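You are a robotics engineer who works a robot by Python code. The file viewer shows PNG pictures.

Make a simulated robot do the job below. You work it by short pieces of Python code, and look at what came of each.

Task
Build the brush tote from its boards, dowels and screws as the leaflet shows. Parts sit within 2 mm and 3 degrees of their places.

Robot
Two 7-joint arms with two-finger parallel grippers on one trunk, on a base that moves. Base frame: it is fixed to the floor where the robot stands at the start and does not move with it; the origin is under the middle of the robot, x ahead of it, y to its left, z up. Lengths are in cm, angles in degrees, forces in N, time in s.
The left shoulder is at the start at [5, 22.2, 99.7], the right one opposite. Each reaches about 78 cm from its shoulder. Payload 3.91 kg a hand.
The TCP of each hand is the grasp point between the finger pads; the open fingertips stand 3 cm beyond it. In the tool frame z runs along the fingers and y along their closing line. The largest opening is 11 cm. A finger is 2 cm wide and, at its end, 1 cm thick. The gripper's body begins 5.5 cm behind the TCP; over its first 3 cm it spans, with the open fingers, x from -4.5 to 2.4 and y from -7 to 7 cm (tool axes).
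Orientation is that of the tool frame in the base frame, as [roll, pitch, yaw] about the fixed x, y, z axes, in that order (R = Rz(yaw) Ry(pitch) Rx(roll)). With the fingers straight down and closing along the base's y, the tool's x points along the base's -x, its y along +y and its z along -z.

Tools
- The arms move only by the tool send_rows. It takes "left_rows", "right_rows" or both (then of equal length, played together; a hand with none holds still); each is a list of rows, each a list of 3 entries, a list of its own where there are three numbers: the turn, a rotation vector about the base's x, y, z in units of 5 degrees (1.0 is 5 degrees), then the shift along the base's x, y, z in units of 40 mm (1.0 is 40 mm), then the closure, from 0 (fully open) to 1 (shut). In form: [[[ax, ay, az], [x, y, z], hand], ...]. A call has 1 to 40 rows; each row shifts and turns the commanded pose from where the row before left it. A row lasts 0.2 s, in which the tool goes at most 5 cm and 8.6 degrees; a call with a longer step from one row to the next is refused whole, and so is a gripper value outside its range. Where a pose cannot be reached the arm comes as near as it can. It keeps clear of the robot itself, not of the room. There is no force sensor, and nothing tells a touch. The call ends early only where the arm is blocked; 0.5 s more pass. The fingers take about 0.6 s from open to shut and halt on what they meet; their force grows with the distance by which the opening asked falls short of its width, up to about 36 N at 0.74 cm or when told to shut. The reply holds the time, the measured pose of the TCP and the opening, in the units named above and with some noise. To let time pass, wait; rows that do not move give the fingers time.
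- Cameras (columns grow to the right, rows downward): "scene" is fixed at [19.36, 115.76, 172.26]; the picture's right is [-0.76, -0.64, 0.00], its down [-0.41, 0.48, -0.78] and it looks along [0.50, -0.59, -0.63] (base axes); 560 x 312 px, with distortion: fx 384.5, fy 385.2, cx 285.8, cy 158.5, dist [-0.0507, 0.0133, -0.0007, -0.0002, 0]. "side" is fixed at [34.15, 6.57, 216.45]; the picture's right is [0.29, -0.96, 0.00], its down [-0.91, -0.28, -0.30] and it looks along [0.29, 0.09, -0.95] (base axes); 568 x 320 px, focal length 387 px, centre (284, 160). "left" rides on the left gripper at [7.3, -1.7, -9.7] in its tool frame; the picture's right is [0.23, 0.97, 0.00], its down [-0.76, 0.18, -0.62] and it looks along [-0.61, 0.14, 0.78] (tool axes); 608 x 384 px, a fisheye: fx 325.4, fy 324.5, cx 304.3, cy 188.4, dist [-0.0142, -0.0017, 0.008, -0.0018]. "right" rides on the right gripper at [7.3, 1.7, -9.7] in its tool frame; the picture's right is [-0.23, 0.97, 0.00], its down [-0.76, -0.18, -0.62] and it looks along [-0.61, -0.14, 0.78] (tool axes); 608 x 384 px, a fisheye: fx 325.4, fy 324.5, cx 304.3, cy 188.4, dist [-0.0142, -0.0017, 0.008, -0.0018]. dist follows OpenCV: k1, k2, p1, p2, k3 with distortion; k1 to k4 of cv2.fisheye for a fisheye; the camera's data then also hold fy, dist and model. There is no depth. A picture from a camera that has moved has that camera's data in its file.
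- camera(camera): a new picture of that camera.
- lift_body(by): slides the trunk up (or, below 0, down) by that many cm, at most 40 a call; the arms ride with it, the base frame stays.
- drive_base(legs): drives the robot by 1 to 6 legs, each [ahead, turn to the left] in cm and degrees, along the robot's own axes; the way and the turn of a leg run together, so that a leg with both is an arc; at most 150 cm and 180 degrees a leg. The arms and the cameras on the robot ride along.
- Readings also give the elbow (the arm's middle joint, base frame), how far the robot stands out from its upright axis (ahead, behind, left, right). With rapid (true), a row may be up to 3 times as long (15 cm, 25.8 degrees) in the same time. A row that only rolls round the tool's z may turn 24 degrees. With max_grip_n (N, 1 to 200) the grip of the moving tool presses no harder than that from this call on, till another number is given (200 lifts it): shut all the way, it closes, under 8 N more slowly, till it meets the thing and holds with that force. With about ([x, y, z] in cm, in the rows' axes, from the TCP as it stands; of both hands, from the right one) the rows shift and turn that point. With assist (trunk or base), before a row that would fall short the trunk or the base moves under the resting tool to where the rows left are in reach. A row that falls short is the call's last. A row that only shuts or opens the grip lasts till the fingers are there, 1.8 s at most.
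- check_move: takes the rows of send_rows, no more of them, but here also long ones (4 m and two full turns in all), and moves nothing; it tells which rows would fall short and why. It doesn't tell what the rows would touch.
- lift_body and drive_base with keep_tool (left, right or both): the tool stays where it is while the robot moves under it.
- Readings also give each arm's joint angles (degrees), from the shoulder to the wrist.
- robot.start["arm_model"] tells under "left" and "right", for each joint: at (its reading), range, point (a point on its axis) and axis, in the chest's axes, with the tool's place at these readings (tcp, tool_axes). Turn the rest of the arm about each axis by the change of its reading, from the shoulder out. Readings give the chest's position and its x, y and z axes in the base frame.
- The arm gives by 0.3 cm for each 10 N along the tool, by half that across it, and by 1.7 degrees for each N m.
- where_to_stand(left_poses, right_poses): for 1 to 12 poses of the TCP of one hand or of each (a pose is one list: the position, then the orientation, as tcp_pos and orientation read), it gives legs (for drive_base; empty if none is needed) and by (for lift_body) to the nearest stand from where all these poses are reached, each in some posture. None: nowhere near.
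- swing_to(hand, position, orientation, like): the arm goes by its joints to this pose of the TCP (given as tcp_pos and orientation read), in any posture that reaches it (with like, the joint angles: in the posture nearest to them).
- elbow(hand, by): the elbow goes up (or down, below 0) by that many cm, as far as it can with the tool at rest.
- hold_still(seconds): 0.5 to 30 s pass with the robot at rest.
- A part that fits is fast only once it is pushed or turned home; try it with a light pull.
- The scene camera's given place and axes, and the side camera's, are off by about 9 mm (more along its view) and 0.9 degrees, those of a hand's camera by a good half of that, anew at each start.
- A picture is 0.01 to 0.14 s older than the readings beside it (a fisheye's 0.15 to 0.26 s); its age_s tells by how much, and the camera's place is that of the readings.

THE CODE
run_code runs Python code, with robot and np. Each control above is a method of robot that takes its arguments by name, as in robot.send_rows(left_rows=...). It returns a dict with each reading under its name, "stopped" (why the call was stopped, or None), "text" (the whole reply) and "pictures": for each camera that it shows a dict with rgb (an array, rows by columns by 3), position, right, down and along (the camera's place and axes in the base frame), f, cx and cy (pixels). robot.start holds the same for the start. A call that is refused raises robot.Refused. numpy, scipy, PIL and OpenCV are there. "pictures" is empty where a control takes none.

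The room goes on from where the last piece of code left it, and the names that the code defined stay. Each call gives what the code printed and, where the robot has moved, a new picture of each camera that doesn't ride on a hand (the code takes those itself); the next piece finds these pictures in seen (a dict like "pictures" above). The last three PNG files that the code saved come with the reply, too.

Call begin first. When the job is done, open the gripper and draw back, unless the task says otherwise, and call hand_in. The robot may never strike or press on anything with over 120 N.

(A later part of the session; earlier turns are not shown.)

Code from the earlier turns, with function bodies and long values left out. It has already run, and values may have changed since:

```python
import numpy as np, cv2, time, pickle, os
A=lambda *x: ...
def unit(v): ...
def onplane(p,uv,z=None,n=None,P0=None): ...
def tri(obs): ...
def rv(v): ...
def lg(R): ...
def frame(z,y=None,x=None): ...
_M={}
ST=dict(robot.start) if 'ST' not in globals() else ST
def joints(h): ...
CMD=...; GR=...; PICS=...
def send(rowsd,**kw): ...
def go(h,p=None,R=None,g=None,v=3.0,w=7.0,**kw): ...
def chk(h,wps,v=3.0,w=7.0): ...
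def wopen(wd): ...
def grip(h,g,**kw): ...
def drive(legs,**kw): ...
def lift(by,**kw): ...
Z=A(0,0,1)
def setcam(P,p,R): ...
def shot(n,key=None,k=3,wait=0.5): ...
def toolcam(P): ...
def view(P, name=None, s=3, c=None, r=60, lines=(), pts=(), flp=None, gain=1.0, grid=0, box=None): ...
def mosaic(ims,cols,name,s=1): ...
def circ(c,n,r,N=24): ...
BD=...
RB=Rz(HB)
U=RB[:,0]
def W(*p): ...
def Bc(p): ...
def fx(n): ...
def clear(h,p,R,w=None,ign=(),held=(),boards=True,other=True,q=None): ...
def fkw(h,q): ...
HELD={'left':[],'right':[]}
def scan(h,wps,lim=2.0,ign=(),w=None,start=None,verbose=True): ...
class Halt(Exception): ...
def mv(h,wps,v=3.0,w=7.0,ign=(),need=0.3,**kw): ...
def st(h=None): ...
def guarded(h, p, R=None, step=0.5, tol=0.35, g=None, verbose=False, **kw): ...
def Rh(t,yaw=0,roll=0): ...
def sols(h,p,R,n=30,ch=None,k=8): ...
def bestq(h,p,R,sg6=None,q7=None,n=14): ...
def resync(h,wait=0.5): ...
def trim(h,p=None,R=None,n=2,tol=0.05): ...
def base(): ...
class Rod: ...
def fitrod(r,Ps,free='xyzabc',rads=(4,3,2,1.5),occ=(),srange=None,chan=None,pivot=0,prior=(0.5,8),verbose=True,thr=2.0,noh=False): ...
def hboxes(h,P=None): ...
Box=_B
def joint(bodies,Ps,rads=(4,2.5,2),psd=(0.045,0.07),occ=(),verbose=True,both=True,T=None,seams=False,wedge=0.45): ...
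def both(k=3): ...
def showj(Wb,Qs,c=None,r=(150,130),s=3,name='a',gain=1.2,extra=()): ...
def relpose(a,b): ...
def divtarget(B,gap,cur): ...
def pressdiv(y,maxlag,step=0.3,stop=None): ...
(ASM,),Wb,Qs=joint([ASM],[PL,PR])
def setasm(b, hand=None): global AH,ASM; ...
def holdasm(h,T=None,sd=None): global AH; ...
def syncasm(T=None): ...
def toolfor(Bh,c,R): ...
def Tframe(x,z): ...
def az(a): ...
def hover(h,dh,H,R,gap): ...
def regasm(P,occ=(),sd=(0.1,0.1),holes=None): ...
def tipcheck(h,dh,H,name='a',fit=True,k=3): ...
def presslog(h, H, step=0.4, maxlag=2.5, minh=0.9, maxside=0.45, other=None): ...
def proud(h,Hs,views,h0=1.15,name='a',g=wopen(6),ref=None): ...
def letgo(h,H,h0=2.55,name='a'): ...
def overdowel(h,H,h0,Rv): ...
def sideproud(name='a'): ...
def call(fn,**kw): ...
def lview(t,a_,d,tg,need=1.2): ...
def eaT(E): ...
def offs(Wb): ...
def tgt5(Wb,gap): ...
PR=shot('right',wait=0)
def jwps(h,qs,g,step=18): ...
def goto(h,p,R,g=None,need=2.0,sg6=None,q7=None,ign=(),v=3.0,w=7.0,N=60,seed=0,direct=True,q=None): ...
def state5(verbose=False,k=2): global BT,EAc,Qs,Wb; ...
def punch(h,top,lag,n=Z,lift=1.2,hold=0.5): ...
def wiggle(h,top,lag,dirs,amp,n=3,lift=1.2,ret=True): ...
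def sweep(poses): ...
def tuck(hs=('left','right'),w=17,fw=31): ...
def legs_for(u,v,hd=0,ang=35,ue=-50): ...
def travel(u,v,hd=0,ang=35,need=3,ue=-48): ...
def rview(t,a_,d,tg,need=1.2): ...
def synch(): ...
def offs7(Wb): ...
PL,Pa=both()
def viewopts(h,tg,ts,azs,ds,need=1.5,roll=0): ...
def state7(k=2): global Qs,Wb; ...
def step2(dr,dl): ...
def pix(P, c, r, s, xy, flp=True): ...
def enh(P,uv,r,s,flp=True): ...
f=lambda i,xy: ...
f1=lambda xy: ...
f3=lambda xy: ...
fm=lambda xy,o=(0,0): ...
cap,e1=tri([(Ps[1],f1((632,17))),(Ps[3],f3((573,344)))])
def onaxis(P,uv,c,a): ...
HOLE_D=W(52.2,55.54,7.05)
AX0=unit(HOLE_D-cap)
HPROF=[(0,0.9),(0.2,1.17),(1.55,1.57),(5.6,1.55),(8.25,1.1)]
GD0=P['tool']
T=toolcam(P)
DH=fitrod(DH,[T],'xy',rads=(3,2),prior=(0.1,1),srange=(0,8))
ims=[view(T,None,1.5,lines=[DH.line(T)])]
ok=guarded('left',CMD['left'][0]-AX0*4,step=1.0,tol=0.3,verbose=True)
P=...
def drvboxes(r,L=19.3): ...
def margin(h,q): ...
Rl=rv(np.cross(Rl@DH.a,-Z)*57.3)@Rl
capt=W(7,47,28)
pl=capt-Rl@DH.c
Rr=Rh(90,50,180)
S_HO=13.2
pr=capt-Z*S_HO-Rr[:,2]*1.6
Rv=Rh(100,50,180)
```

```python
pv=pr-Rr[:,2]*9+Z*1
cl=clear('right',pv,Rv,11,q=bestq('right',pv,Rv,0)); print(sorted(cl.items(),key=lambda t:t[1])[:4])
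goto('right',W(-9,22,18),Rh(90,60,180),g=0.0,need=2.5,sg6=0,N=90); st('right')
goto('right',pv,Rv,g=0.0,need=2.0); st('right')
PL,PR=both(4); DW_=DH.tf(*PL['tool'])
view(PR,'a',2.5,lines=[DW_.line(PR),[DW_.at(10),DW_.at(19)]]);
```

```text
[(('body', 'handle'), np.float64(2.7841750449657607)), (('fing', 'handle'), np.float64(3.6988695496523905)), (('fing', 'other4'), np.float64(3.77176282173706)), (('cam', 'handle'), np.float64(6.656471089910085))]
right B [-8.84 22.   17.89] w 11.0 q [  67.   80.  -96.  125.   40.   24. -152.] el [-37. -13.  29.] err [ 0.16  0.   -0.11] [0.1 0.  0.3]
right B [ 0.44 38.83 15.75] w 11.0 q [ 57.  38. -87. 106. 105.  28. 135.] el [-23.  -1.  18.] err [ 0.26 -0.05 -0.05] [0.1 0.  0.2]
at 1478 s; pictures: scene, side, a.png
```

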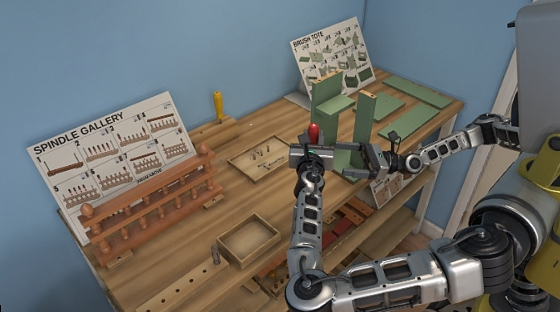

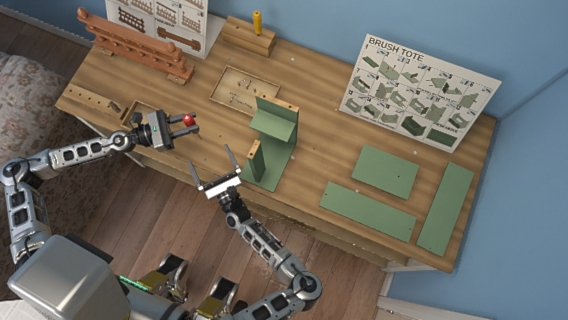

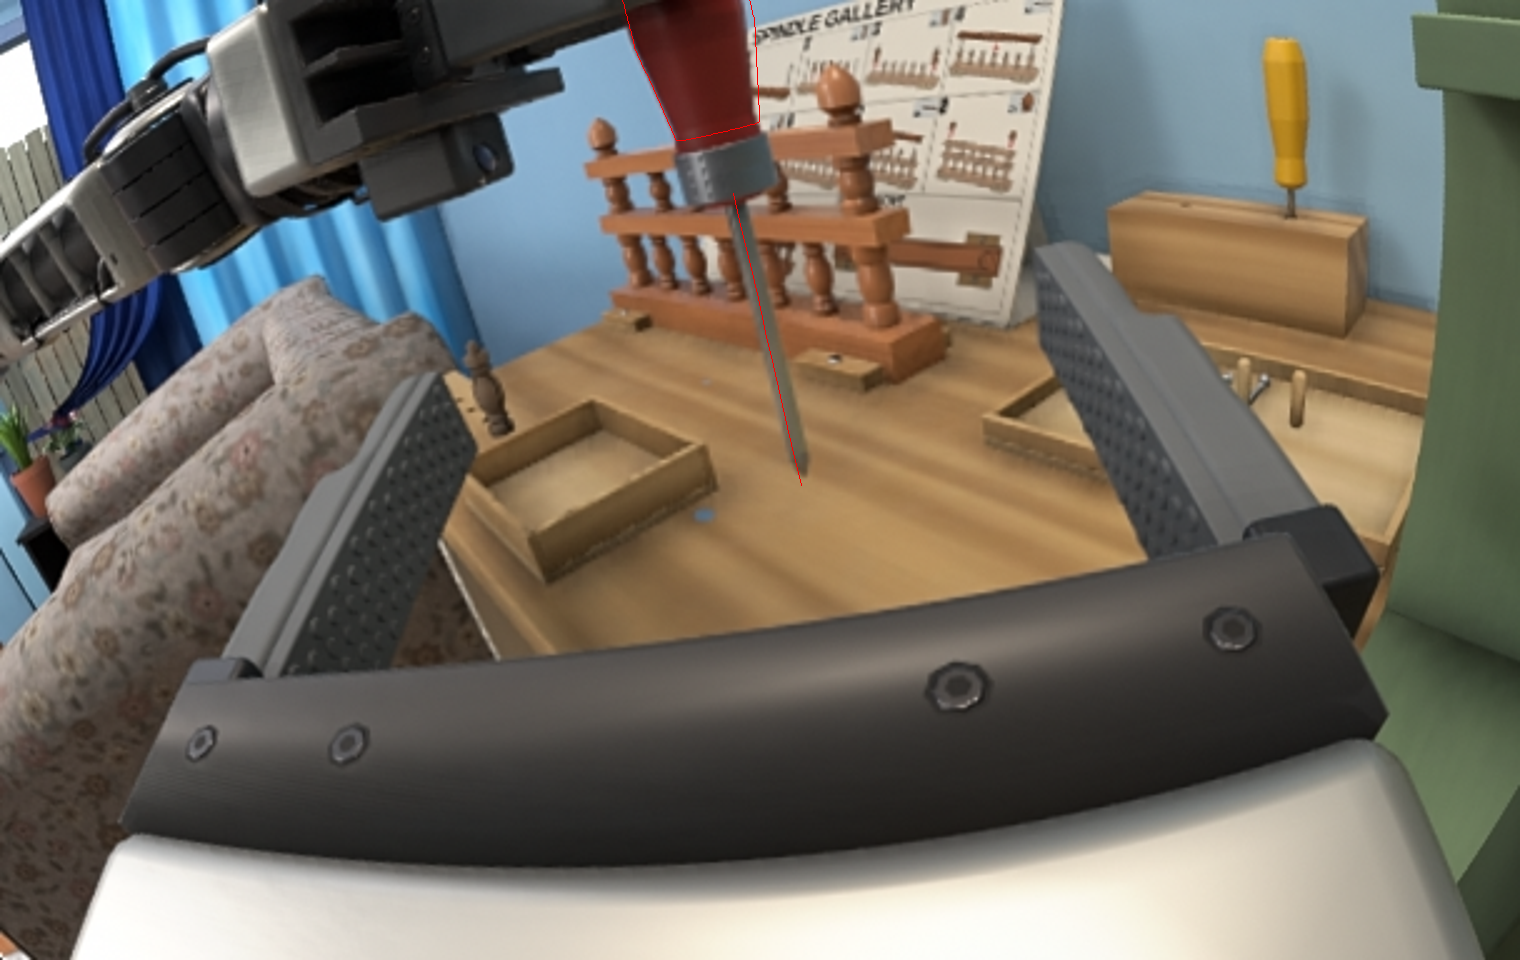

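```python
SPROF=[(10.25,0.3),(18.1,0.3),(18.7,0.09)]
sh=fitrod(Rod(DW_.c,DW_.a,SPROF),[PR],'xyzabr',rads=(4,3,2),pivot=4,prior=(0.08,1.5),thr=1.5)
print(sh.inv(*PL['tool']),DH, sh.prof)
view(PR,'a',12,c=sh.at(17.5),r=(35,35),lines=[sh.line(PR)],gain=1.2)
S_HO=12.2; pr=sh.at(S_HO)-Rr[:,2]*1.6
mv('right',[(pr-Rr[:,2]*6,Rr,wopen(4.0)),(pr-Rr[:,2]*2,Rr,None,1.0)],need=0.8); trim('right'); st('right')
PL,PR2=both(4); sh2=fitrod(sh,[PR,PR2],'xyab',rads=(3,2),pivot=4,prior=(0.1,1.5),thr=1.5); print(((sh2.at(S_HO)-sh.at(S_HO))@RB).round(2),sh2.inv(*PR2['tool']).at(S_HO))
view(PR2,'b',2.5,lines=[sh2.line(PR2)]);
```

```text
Rod(c=[ 67.06  46.19 114.1 ], a=[ 0.01 -0.01 -1.  ]) n [113] med 0.14 ('r', np.float64(0.286))
Rod(c=[3.75 0.21 0.77], a=[-1.   -0.    0.02]) Rod(c=[3.69 0.05 0.98], a=[-1.    0.01 -0.  ]) [(10.25, np.float64(0.28598366416880344)), (18.1, np.float64(0.28598366416880344)), (18.7, np.float64(0.07598366416880344))]
right B [ 4.69 44.23 16.  ] w 3.99 q [ 69.  28. -94.  97. 135.  24. 117.] el [-18.   4.  22.] err [-0.02 -0.04  0.1 ] [ 0.2 -0.1 -0.2]
Rod(c=[ 67.23  46.37 114.1 ], a=[ 0.01 -0.02 -1.  ]) n [114, 137] med 0.14 
[0.07 0.1  0.  ] [-0.19 -0.04  3.78]
at 1482 s; pictures: scene, side, a.png, b.png
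```

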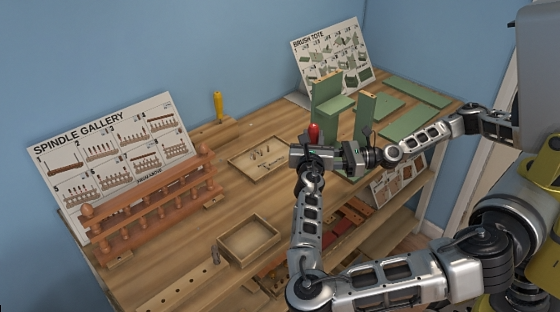

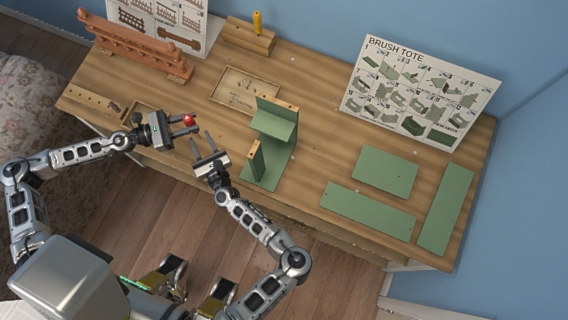

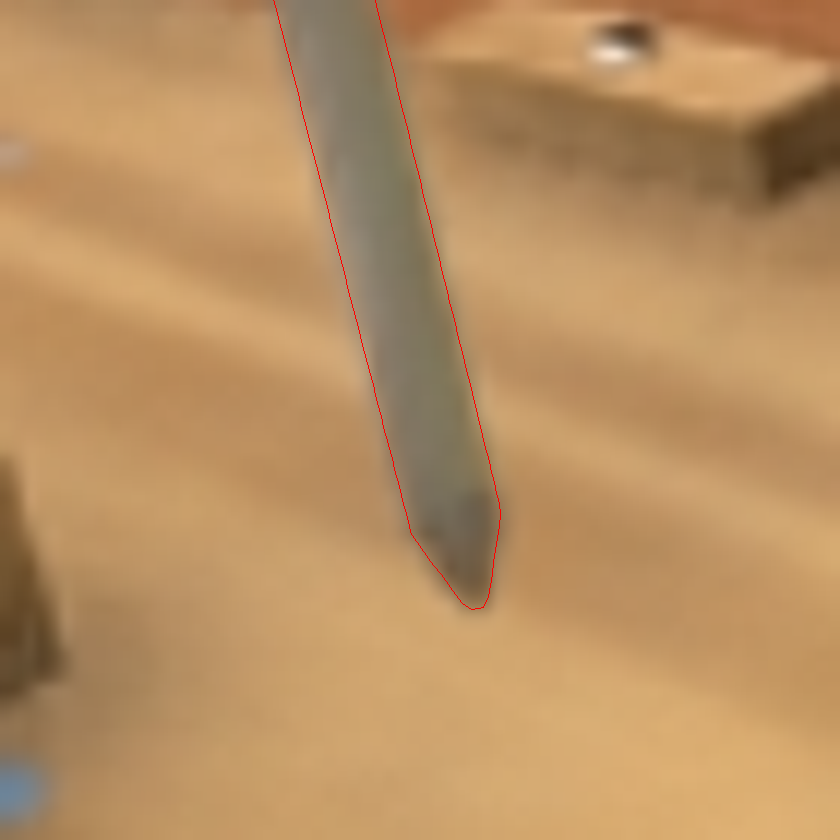

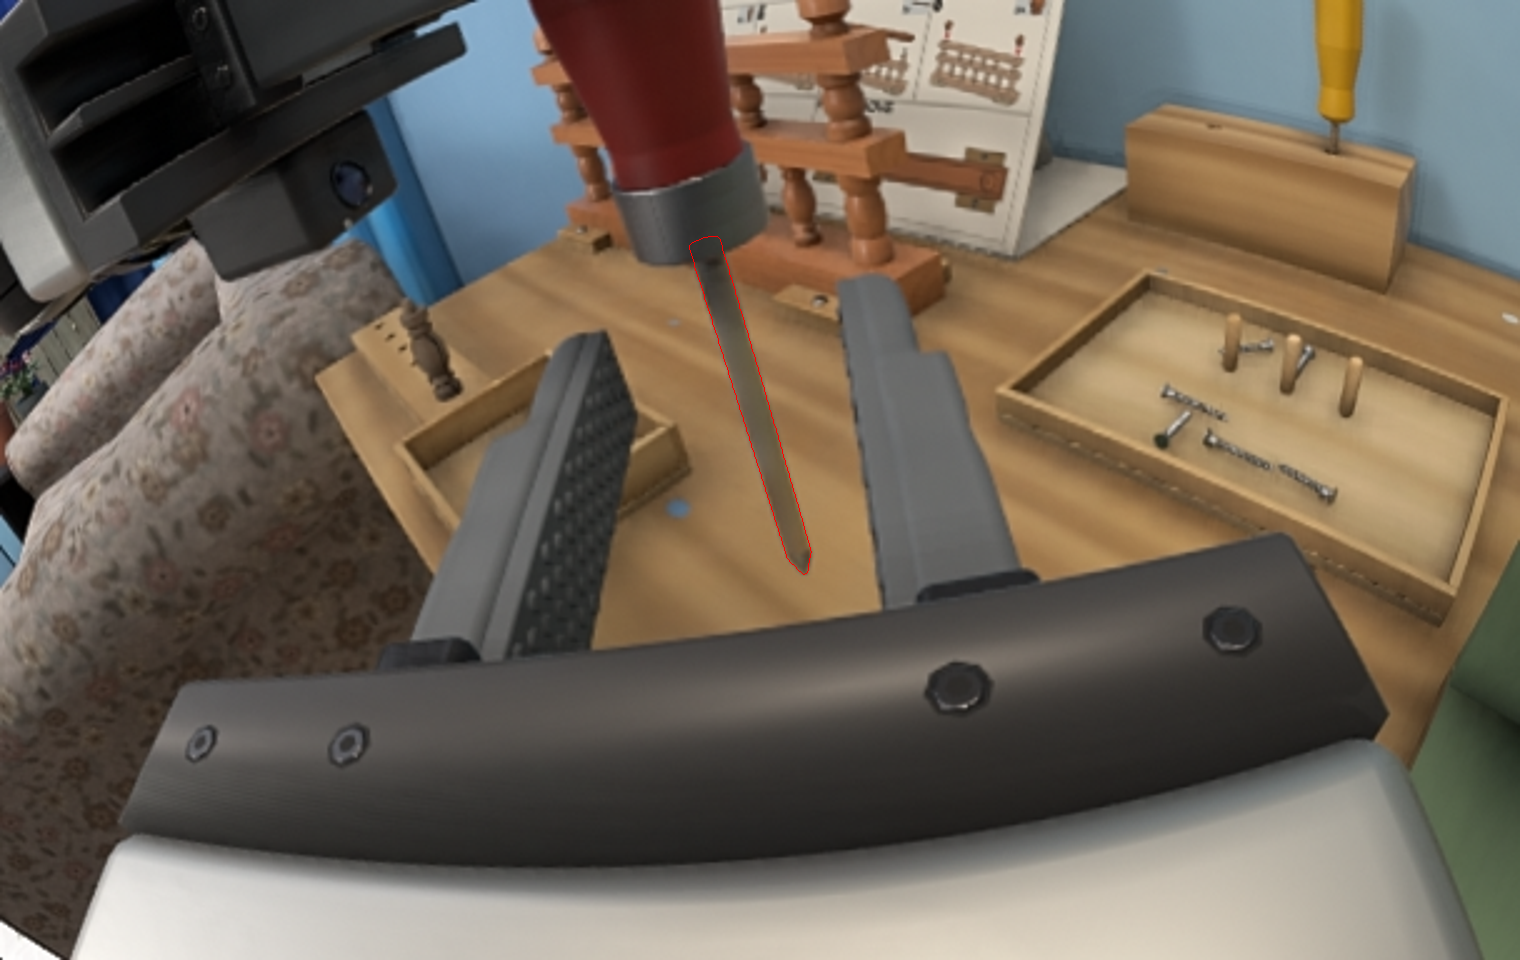

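```python
e=sh2.inv(*PR2['tool']).at(S_HO)-A(0,0,1.3); go('right',CMD['right'][0]+Rr@A(0,e[1],e[2]),v=0.8)
grip('right',wopen(1.2)); grip('right',1.0,max_grip_n=12); grip('right',1.0,max_grip_n=200); print('right w',ST['right_grip_width']); st()
PRa=shot('right')
if 0.3<ST['right_grip_width']<0.75:
    grip('left',wopen(3.5)); call('hold_still',seconds=1.5); PRb=shot('right'); PLb=shot('left',wait=0); print(ST['left_grip_width'],ST['right_grip_width'])
    mosaic([view(PRa,None,1.5),view(PRb,None,1.5),view(PLb,None,1.5,lines=[DH.tf(*PLb['tool']).line(PLb)])],2,'a')
```

```text
right w 0.44
left B [ 6.43 47.93 24.29] w 3.03 q [ 67.  54. -75. 105. -28.   0. -75.] el [-26.  83.  25.] err [-0.01  0.15 -0.02] [0.2 0.1 0.1]
right B [ 6.36 46.2  15.91] w 0.44 q [ 69.  23. -92.  91. 134.  22. 118.] el [-17.   6.  21.] err [0.09 0.   0.01] [-0.2 -0.5 -0.1]
3.5 0.45
at 1489 s; pictures: scene, side, a.png
```

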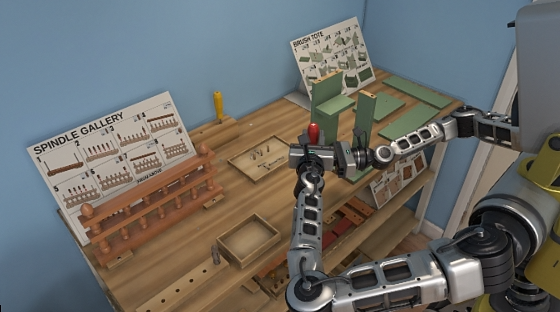

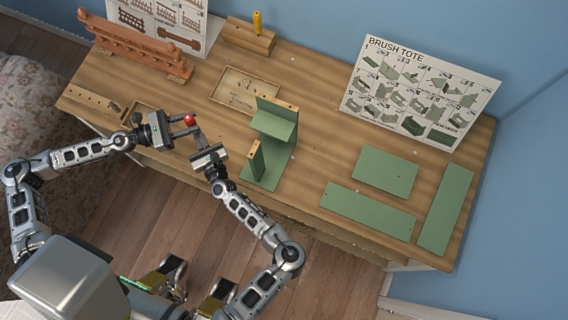

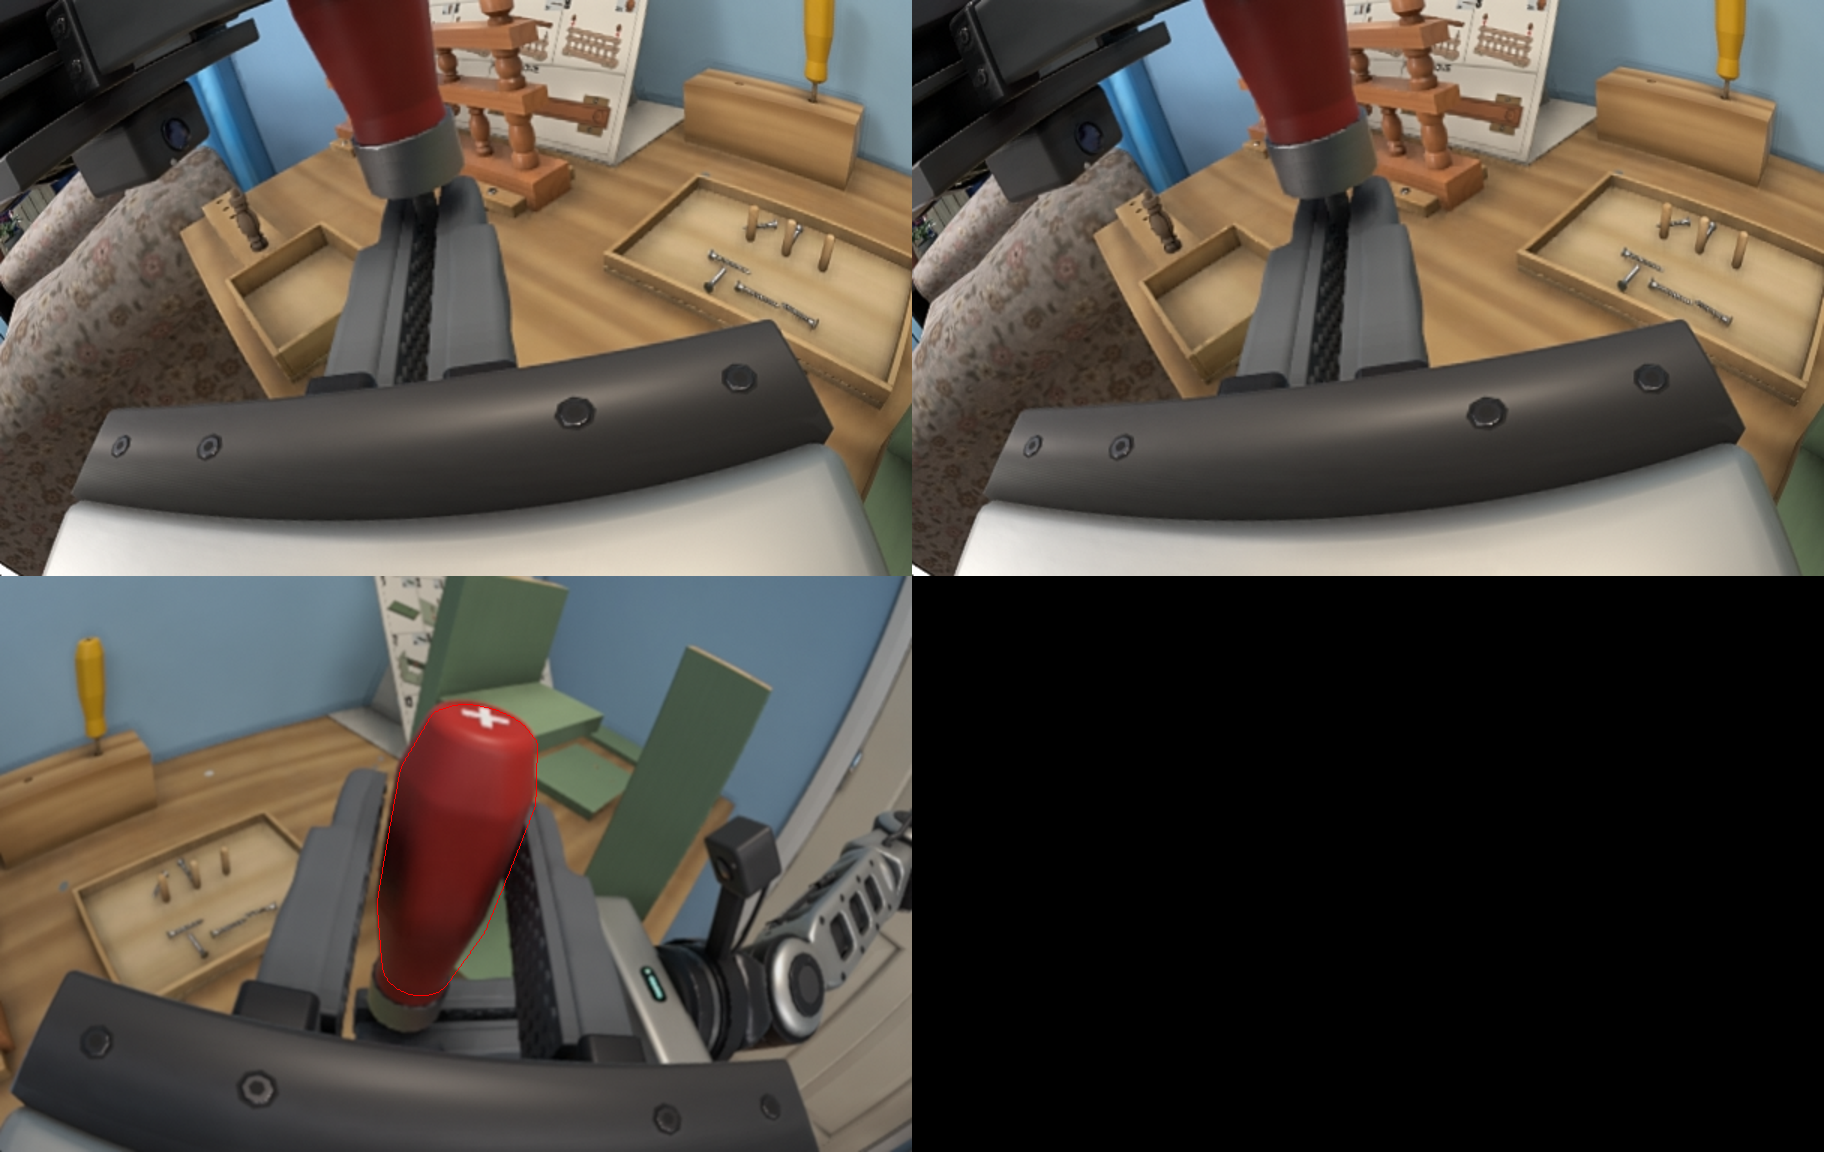

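```python
grip('left',wopen(7)); HELD['left']=[]; DWr=Rod(sh2.c,sh2.a,HPROF)
for n,b in drvboxes(DWr): BD[n]=b
Rl=CMD['left'][1]; mv('left',[(CMD['left'][0]-Rl[:,2]*6,None,None,1.5)],need=0.5); Pa=shot('left')
Ri=Rh(0,-80,0); goto('left',DWr.c+Z*5.5,Ri,g=wopen(7),need=2.0); st('left')
Pb=shot('left'); Pr=shot('right',wait=0)
r=fitrod(DWr,[Pa,Pb,Pr],'xyzab',rads=(4,3,2),pivot=12,prior=(0.15,2),srange=(0,8.0),occ=hboxes('right'),noh=False)
print(r,DWr); mosaic([view(P,None,4,c=r.at(3),r=(100,100),lines=[r.line(P)]) for P in(Pa,Pb)],2,'a')
```

```text
near: fing/drvH 1.2@0
left B [ 7.12 47.34 33.56] w 7.01 q [ 124.    3. -127.   40.  -43.   97.  129.] el [-18.  60.  48.] err [ 0.13  0.01 -0.04] [ 0.1  0.  -0. ]
Rod(c=[ 67.44  46.14 114.11], a=[ 0.02 -0.01 -1.  ]) n [159, 83, 0] med 0.41 
Rod(c=[ 67.44  46.14 114.11], a=[ 0.02 -0.01 -1.  ]) Rod(c=[ 67.23  46.37 114.1 ], a=[ 0.01 -0.02 -1.  ])
at 1502 s; pictures: scene, side, a.png
```

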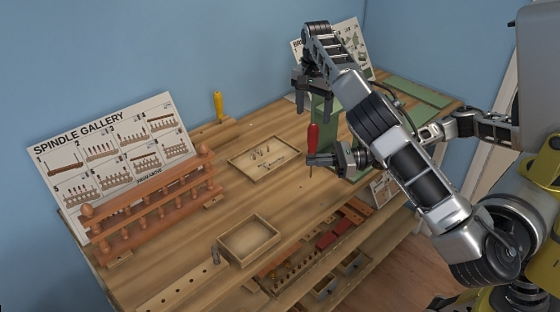

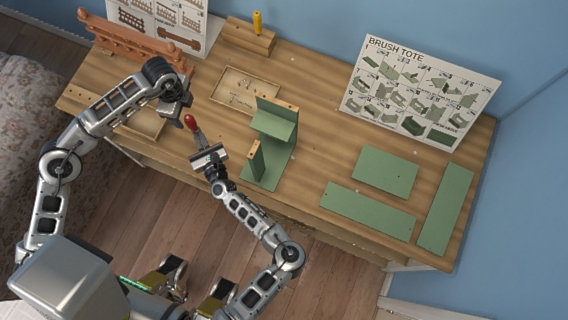

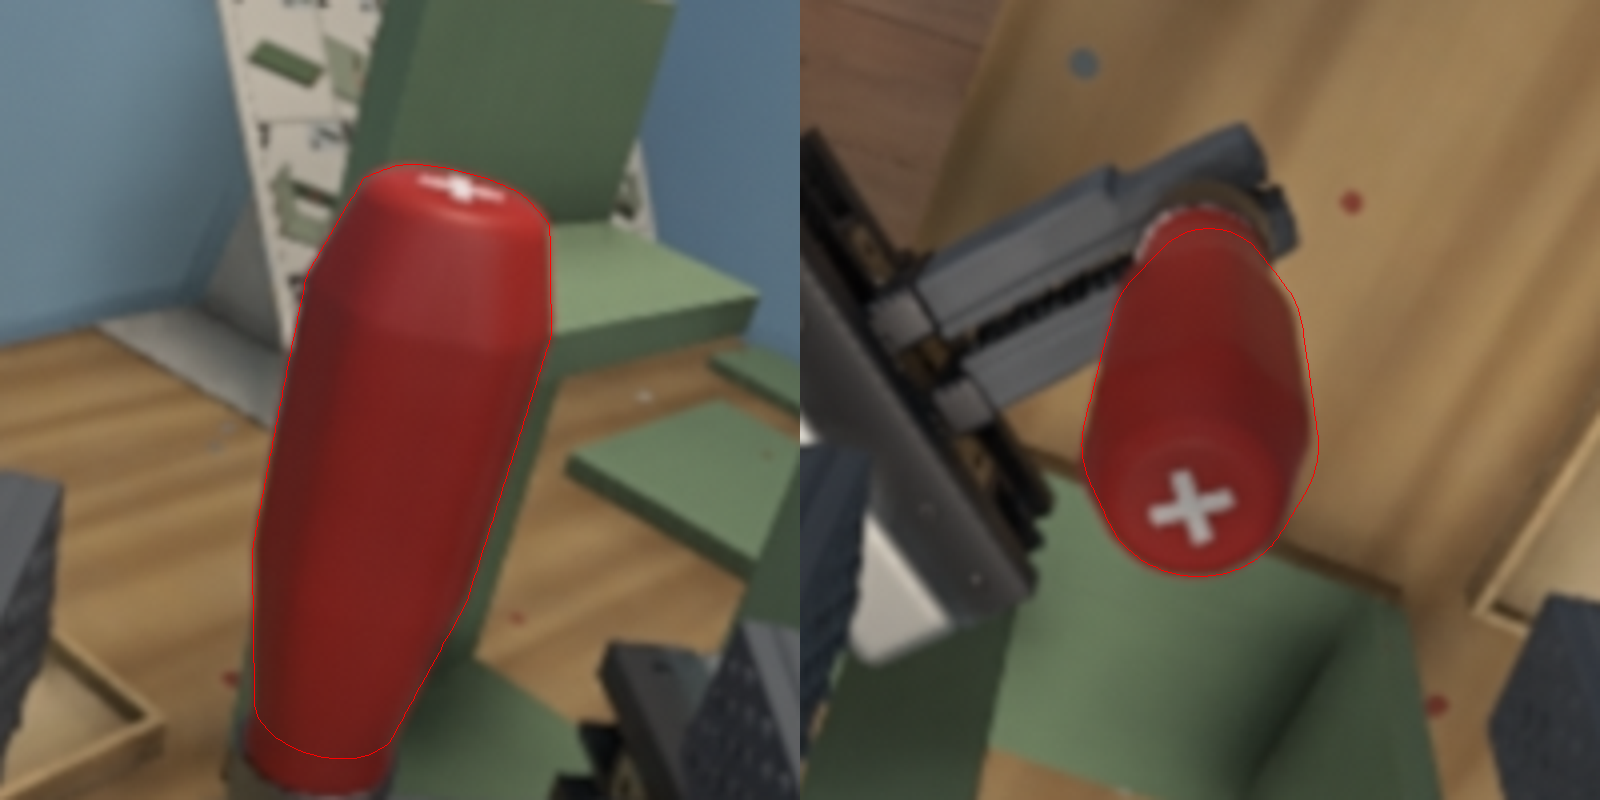

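```python
fa=lambda xy:pix(Pa,r.at(3),(100,100),4,xy,False); fb=lambda xy:pix(Pb,r.at(3),(100,100),4,(xy[0]-800,xy[1]),False)
cc,e_=tri([(Pa,fa((461,188))),(Pb,fb((1192,508)))]); print(((cc-r.c)@RB).round(2),e_)
X=onplane(Pb,[fb(p) for p in[(1150,518),(1235,497),(1181,472),(1203,544)]],z=cc[2]); d1=(X[1]-X[0])@RB; d2=(X[3]-X[2])@RB
a1,a2=np.degrees(np.arctan2(d1[1],d1[0])),np.degrees(np.arctan2(d2[1],d2[0])); print('cross az',a1,a2)
low=Pr['tool'][0]+Pr['tool'][1]@A(0,0,1.3); print('grip point vs axis',((low-r.at((low-r.c)@r.a))@RB).round(2))
cr=fitrod(Rod(r.c,r.a,[(8.75,1.25),(10.2,1.25)]),[Pr,Pa],'xyzr',rads=(4,3,2),prior=(0.3,2)); print(((cr.at(9.5)-r.at(9.5))@RB).round(2))
view(Pr,'a',3,c=r.at(9.5),r=(120,100),lines=[cr.line(Pr),r.line(Pr)]);
```

```text
[-0.01 -0.06  0.  ] [0.52, 0.51]
cross az 39.09422037382946 -52.58882633196654
grip point vs axis [-0.32  0.09 -0.01]
Rod(c=[ 67.39  46.29 114.02], a=[ 0.02 -0.01 -1.  ]) n [73, 51] med 0.37 ('r', np.float64(1.285))
[-0.06  0.14 -0.09]
at 1502 s; pictures: a.png
```

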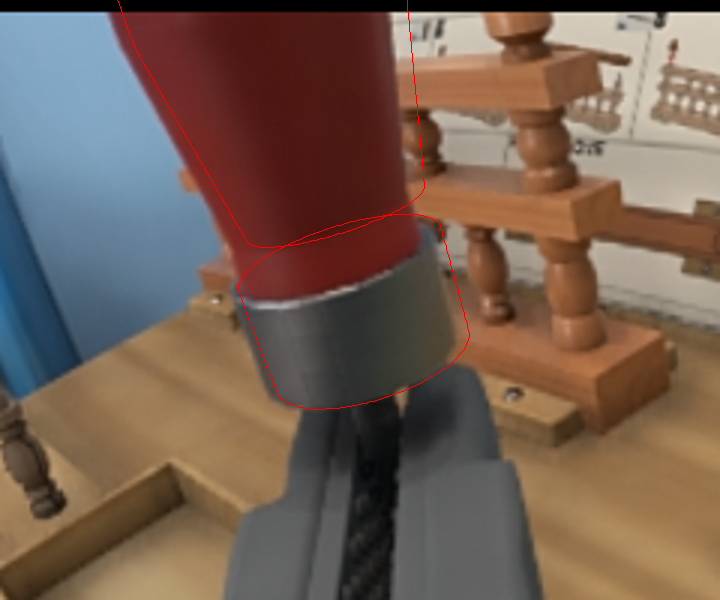

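```python
lowm=0.6*low+0.4*r.at((low-r.c)@r.a); DWr=Rod(cc,lowm-cc,HPROF); print((DWr.a@RB).round(3))
for n,b in drvboxes(DWr): BD[n]=b
Ri=frame(DWr.a,y=az(8.2)); pi_=DWr.at(5.0)
mv('left',[(DWr.at(-4),Ri,wopen(5.5))],need=0.5); trim('left',n=1)
print(scan('left',[(pi_,Ri)],ign=('drvH',)))
guarded('left',pi_,step=1.5,verbose=True); trim('left',n=1); st()
PL,PR=both(); T=toolcam(PL); rt=DWr.inv(*PL['tool']); print(rt)
view(T,'a',3,c=A(0,0,5),r=(150,150),lines=[rt.line(T),Rod(rt.c,rt.a,SPROF).line(T)],flp=1);
```

```text
[ 0. -0. -1.]
  near: fing/drvH 1.6@0
3.2079566858346698
  lag [0.04, 0.04, 0.0, -0.09, 0.1, -0.03]
left B [ 7.21 47.02 23.07] w 5.52 q [ 118.    9. -126.   56.  -49.   82.  134.] el [-17.  63.  44.] err [-0.02 -0.02 -0.04] [-0.4  0.   0. ]
right B [ 6.29 46.07 15.76] w 0.45 q [ 69.  23. -92.  91. 134.  22. 118.] el [-18.   6.  22.] err [ 0.02 -0.13 -0.14] [ 0.2 -0.1 -0.1]
Rod(c=[-0.04  0.1  -5.05], a=[0.01 0.   1.  ])
at 1511 s; pictures: scene, side, a.png
```

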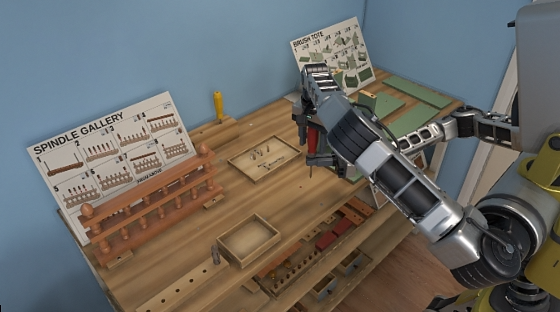

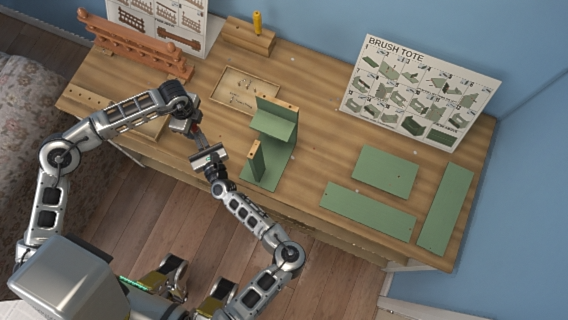

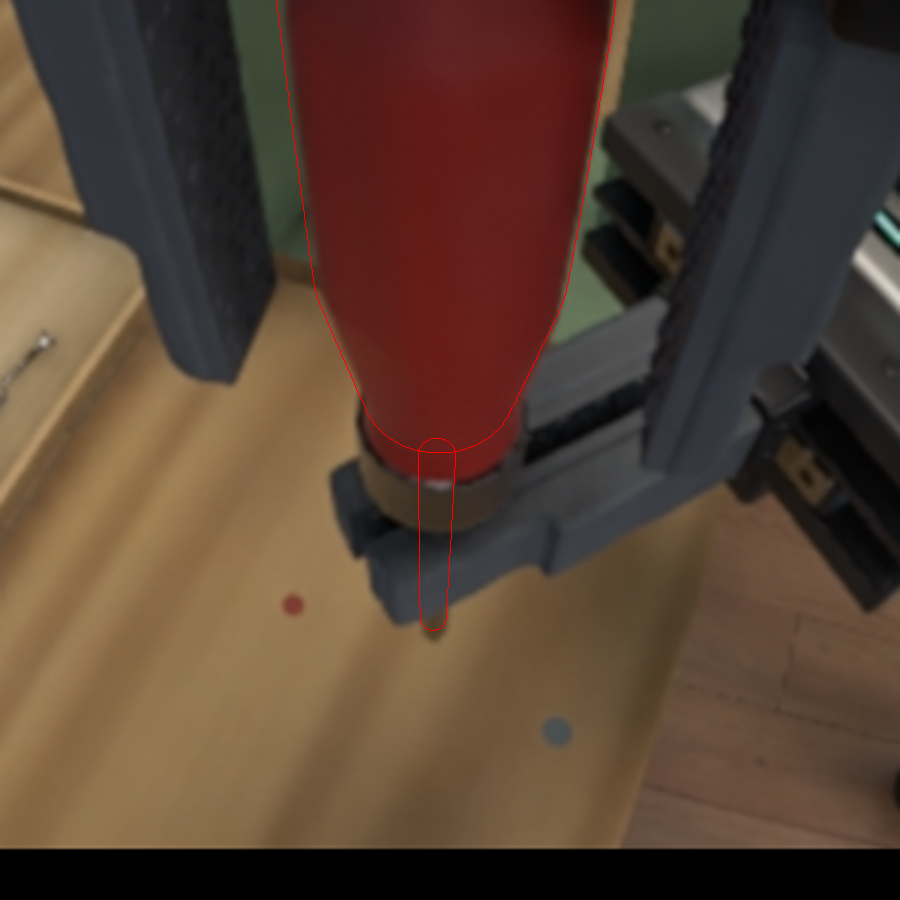

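```python
def drvfit(T,r0):
    cr=fitrod(Rod(r0.c,r0.a,[(8.75,1.27),(10.2,1.27)]),[T],'xy',rads=(4,3,2),prior=(0.3,2),verbose=False,noh=True,srange=(9.5,10.3))
    tp=fitrod(Rod(r0.c,r0.a,SPROF),[T],'xy',rads=(4,3,2),prior=(0.3,2),verbose=False,noh=True,srange=(17.6,19))
    a,b=cr.at(10),tp.at(18.7); d=unit(b-a); return Rod(a-d*10,d,HPROF),cr,tp
r1,cr,tp=drvfit(T,rt); print('collar',cr.at(10).round(2),'tip',tp.at(18.7).round(2),'cap',r1.c.round(2))
im0=view(T,None,6,c=A(0,0,8),r=(50,60),lines=[cr.line(T),tp.line(T)],flp=1,gain=1.4)
# aim: cap (from the earlier triangulation) and tip both on the hand's axis
capt_=0.6*rt.c+0.4*r1.c; d=unit(tp.at(18.7)-capt_); p,R=PL['tool']; pn=p+R@(capt_+d*5.0); Rn=frame(R@d,y=R[:,1]); print(((pn-p)@RB).round(2),lg(Rn@R.T).round(2))
go('left',CMD['left'][0]+pn-p,Rn@R.T@CMD['left'][1],v=0.5,w=1)
P=shot('left'); T=toolcam(P); r1,cr,tp=drvfit(T,Rod((0,0,-5),(0,0,1),HPROF)); print('collar',cr.at(10).round(2),'tip',tp.at(18.7).round(2))
mosaic([im0,view(T,None,6,c=A(0,0,8),r=(50,60),lines=[cr.line(T),tp.line(T)],flp=1,gain=1.4)],2,'a')
```

```text
collar [0.15 0.05 4.95] tip [ 0.29  0.1  13.65] cap [-0.01  0.   -5.05]
[0.06 0.06 0.05] [ 0.98 -0.07 -0.  ]
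collar [ 0.05 -0.02  5.  ] tip [ 0.02  0.   13.7 ]
at 1512 s; pictures: scene, side, a.png
```

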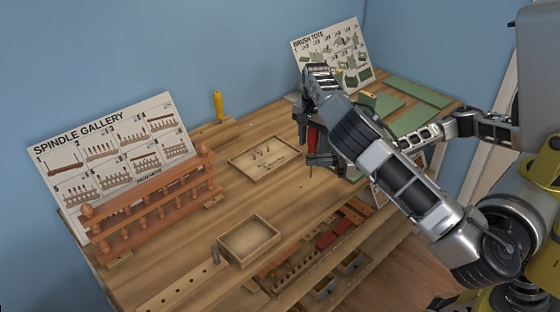

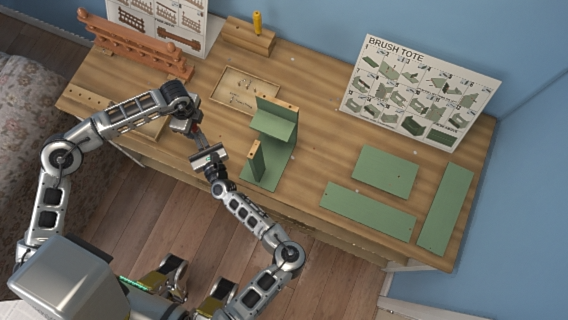

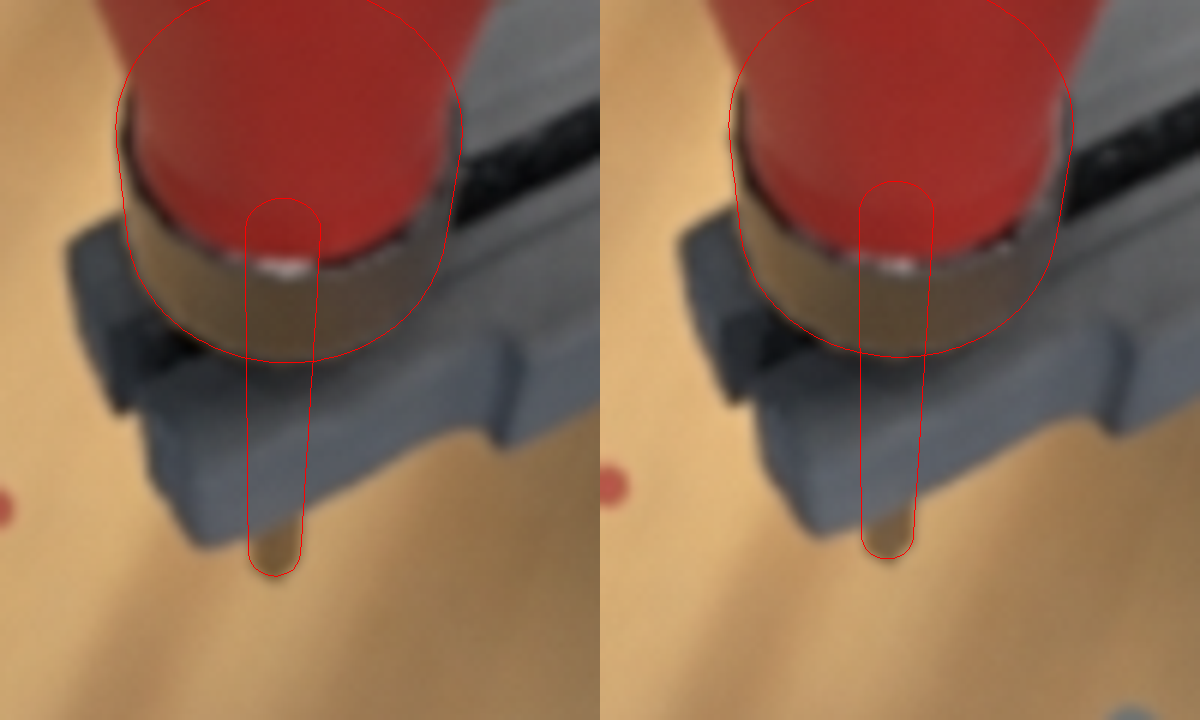

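```python
grip('left',wopen(3.4)); grip('left',1.0,max_grip_n=12); grip('left',1.0,max_grip_n=200); print('left w',ST['left_grip_width'])
if not 2.4<ST['left_grip_width']<3.0: raise Halt('grip')
grip('right',wopen(4.5)); del BD['drvH'],BD['drvS']
DI=Rod((0,0,-5.0),(0,0,1),HPROF); HELD['left']=drvboxes(DI,18.7)
mv('right',[(CMD['right'][0]-Rr[:,2]*5-Z*1,None,wopen(7),1.5)],need=0.5)
def tipcal(PL,PR,name='a'):
    r0=Rod(DI.c,DI.a,SPROF); T=toolcam(PL); Q=dict(PR); p,R=PL['tool']; Q=setcam(PR,R.T@(PR['tool'][0]-p),R.T@PR['tool'][1])
    r=fitrod(r0,[T,Q],'xyzab',rads=(4,3,2),pivot=3.5,prior=(0.08,1.5),thr=1.5,srange=(10.8,19),verbose=False); print('tip',r.at(18.7).round(2),'grip point',r.at(3.5).round(2))
    mosaic([view(P,None,10,c=r.at(17.7),r=35,lines=[r.line(P)],gain=1.2) for P in(T,Q)],2,name); return r
r_=tipcal(*both(4)); st()
```

```text
left w 2.7
tip [ 0.01 -0.07 13.93] grip point [ 0.12  0.03 -1.27]
left B [ 7.22 47.09 23.17] w 2.69 q [ 118.    8. -126.   56.  -50.   83.  134.] el [-17.  62.  45.] err [-0.07 -0.02  0.01] [-0.3  0.1 -0. ]
right B [ 3.01 42.23 14.91] w 7.01 q [ 67.  32. -94. 101. 132.  25. 118.] el [-19.   1.  21.] err [-0.04 -0.14  0.01] [ 0.2 -0.  -0. ]
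at 1516 s; pictures: scene, side, a.png
```

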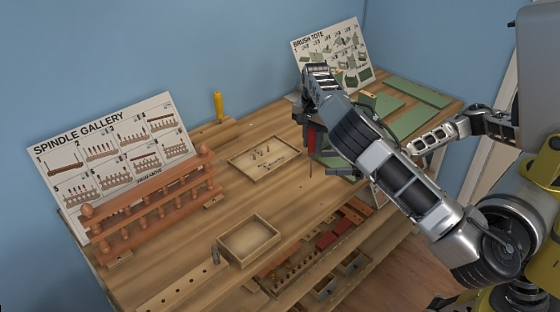

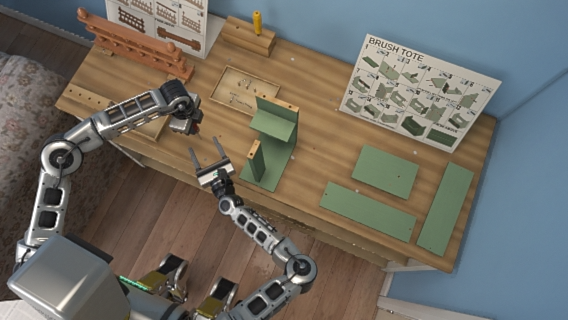

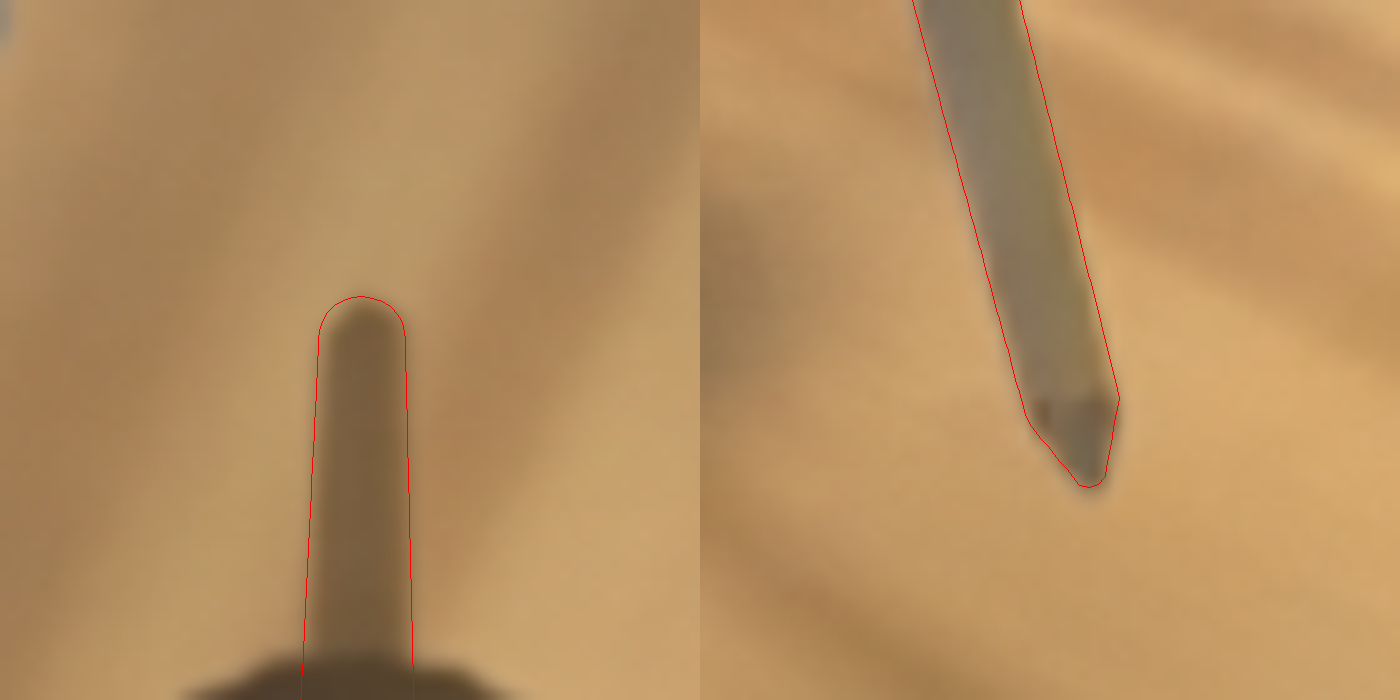

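```python
src='''
def roll(h,deg,step=20.0,g=None):
    n=int(np.ceil(abs(deg)/step)); z=CMD[h][1][:,2]
    return send({h:[[[float(a) for a in z*deg/n/5],[0,0,0],GR[h] if g is None else g] for i in range(n)]})
'''
open('lib31.py','w').write(src); exec(src)
DI=Rod((0,0,-4.8),(0,0,1),HPROF); PR0=PR=shot('right'); obs=[]
for i in range(4):
    PL,PR=both(2); Q=dict(PR0); Q['rgb']=PR['rgb']; Q['rgbf']=PR['rgbf']
    r0=Rod(DI.c,DI.a,SPROF).tf(*CMD['left']); r=fitrod(r0,[Q],'xyzab',rads=(4,3,2),pivot=18.7,prior=(0.3,1.5),thr=1.5,srange=(11,19),verbose=False)
    lat=np.cross(Z,unit(Q['position']-r0.at(18.7))); lat=unit(lat); x=CMD['left'][1][:,0]; y=CMD['left'][1][:,1]
    tl=fitrod(Rod(DI.c,DI.a,SPROF),[toolcam(PL)],'xy',rads=(3,2),prior=(0.3,2),verbose=False,noh=True,srange=(16,19)).at(18.7)
    e=PL['tool'][0]+PL['tool'][1]@A(0,0,13.9)-r0.at(18.7)
    print(joints('left').round(0),'seen lat %.2f z %.2f | by readings lat %.2f z %.2f | x.lat %.2f y.lat %.2f'%((r.at(18.7)-r0.at(18.7))@lat,(r.at(18.7)-r0.at(18.7))[2],e@lat,e[2],x@lat,y@lat),'own cam',tl.round(2))
    if i<3: t0=ST['t']; roll('left',90); print('  dt',round(ST['t']-t0,2))
```

```text
[ 118.    8. -126.   56.  -50.   83.  134.] seen lat -0.00 z -0.65 | by readings lat 0.04 z -0.05 | x.lat -0.65 y.lat 0.76 own cam [-0.04 -0.03 13.9 ]
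  dt 1.5
[ 113.   11. -114.   56.  -62.   88.   48.] seen lat -0.05 z -0.67 | by readings lat -0.02 z -0.04 | x.lat 0.76 y.lat 0.65 own cam [-0.03 -0.01 13.9 ]
  dt 1.4
[ 109.   12. -106.   56.  -69.   92.  -40.] seen lat 0.04 z -0.58 | by readings lat -0.05 z -0.02 | x.lat 0.65 y.lat -0.76 own cam [ 0.   -0.04 13.9 ]
  dt 1.4
[ 106.   13. -100.   56.  -74.   94. -130.] seen lat 0.05 z -0.54 | by readings lat 0.05 z 0.07 | x.lat -0.76 y.lat -0.65 own cam [-0.06 -0.   13.9 ]
at 1523 s; pictures: scene, side
```

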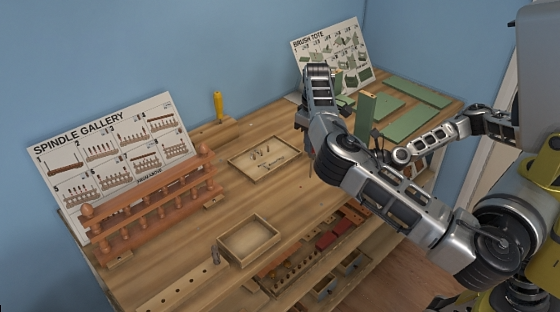

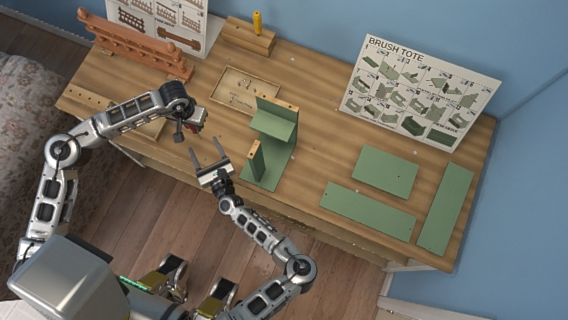

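```python
roll('left',-130); TIP=A(-0.03,-0.02,13.9)
mv('right',[(W(-9,24,16),Rh(90,60,180))],need=2)
goto('left',W(-12,68,26),Rh(0,-20,0),need=3); st()
travel(-30.7,22,ang=45); st(); print(ST['stands out'])
```

```text
left B [-12.2   68.12  26.  ] w 2.69 q [ 126.   68. -106.  114.  -71.  101. -154.] el [-33.  87.  39.] err [-0.2   0.12  0.  ] [-0.  -0.  -0.2]
right B [-9.11 23.97 15.95] w 7.01 q [ -3.  54. -15. 125. 126. -25. 106.] el [-43.  -8.  14.] err [-0.11 -0.03 -0.05] [ 0.4 -0.1 -0.1]
sweep (np.float64(0.5), 'left', ('fing', 'handle'), (-48, 22, -38)) back to -64
Traceback (most recent call last):
  File "code202", line 5, in <module>
    travel(-30.7,22,ang=45); st(); print(ST['stands out'])
    ~~~~~~^^^^^^^^^^^^^^^^^
Halt: sweep
at 1534 s; pictures: scene, side
```

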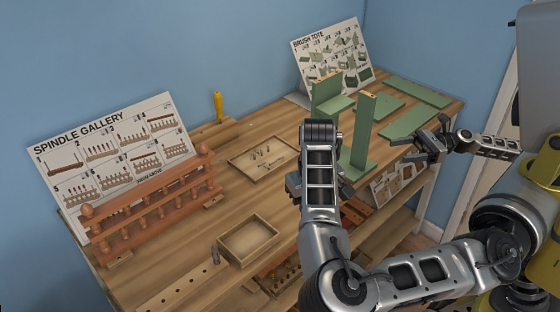

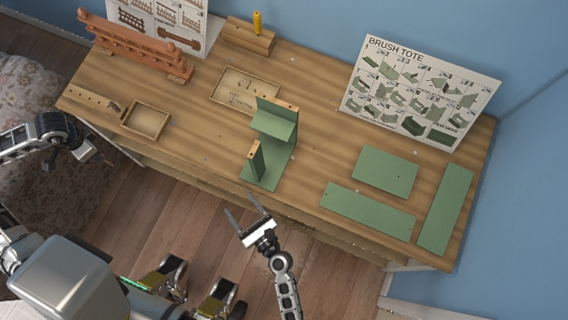

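```python
travel(-30.7,22,ang=55,ue=-57); st(); print(ST['stands out'])
PL,PR=both(); ASM.sd=A(.3,.3,0,0,0,.5); (B,),Wb,Qs=joint([ASM],[PL,PR,fx('side')]); showj(Wb,Qs[:2],s=1.5); setasm(B); print(Bc(ASM.c))
pg=ASM.pt((-4,-2.5,0)); Rg=frame(ASM.R[:,1],x=Z); sols('right',pg,Rg,24);
```

```text
sweep (np.float64(5.3), 'left', ('body', 'handle'), (-57, 22, -37)) back to -68
base [-8.36, 44.55, -5.9] [45.1, 29.3, 55.9, 53.4]
base [1.14, 27.87, -5.6] [45.1, 29.3, 55.9, 53.4]
base [27.33, 25.11, -5.4] [45.2, 29.3, 55.9, 53.4]
base at (array([-30.77,  22.28]), np.float64(0.5424860986489242)) trunk 31.8
left B [ 5.47 52.84 25.91] w 2.69 q [ 126.   69. -105.  114.  -71.  101. -154.] el [-16.  72.  39.] err [-0.02  0.03 -0.03] [ 0.1 -0.   0. ]
right B [ 8.99  8.72 16.03] w 7.01 q [ -3.  54. -15. 125. 126. -25. 106.] el [-24. -24.  14.] err [-0.01  0.03 -0.1 ] [ 0.1 -0.  -0.1]
[45.0, 29.3, 55.9, 53.4]
  body 0 d [-0.13 -0.13  0.    0.    0.   -0.11] sd [0.02 0.02 0.   0.   0.   0.06] n [289, 306, 431]
  pics [array([-0.11, -0.02,  0.01, -0.04,  0.05, -0.1 ]), array([-0.15, -0.12, -0.01,  0.01, -0.07,  0.09]), array([0., 0., 0., 0., 0., 0.])] score 366
[20.8  25.35 15.6 ]
   51 [  69.   30.  -95.   69.    7.   50. -118.] [ -0. -13.  22.]
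   50 [ 52.  27. -63.  69. -29.  53. -97.] [ -3. -12.  16.]
   46 [ 45.  23. -50.  69. -43.  58. -90.] [ -5. -10.  13.]
   40 [ 40.  18. -37.  69. 122. -64.  96.] [-6. -8. 11.]
   40 [ 39.  17. -36.  69. -59.  64. -84.] [-6. -7. 11.]
   37 [ 41.  19. -40.  69. 126. -62.  94.] [-6. -8. 11.]
   25 [ 33.   2. -10.  69.  96. -80. 101.] [-8. -1.  8.]
   23 [  84.   25. -123.   69.   38.   56. -134.] [  2. -11.  28.]
at 1545 s; pictures: scene, side, a.png
```

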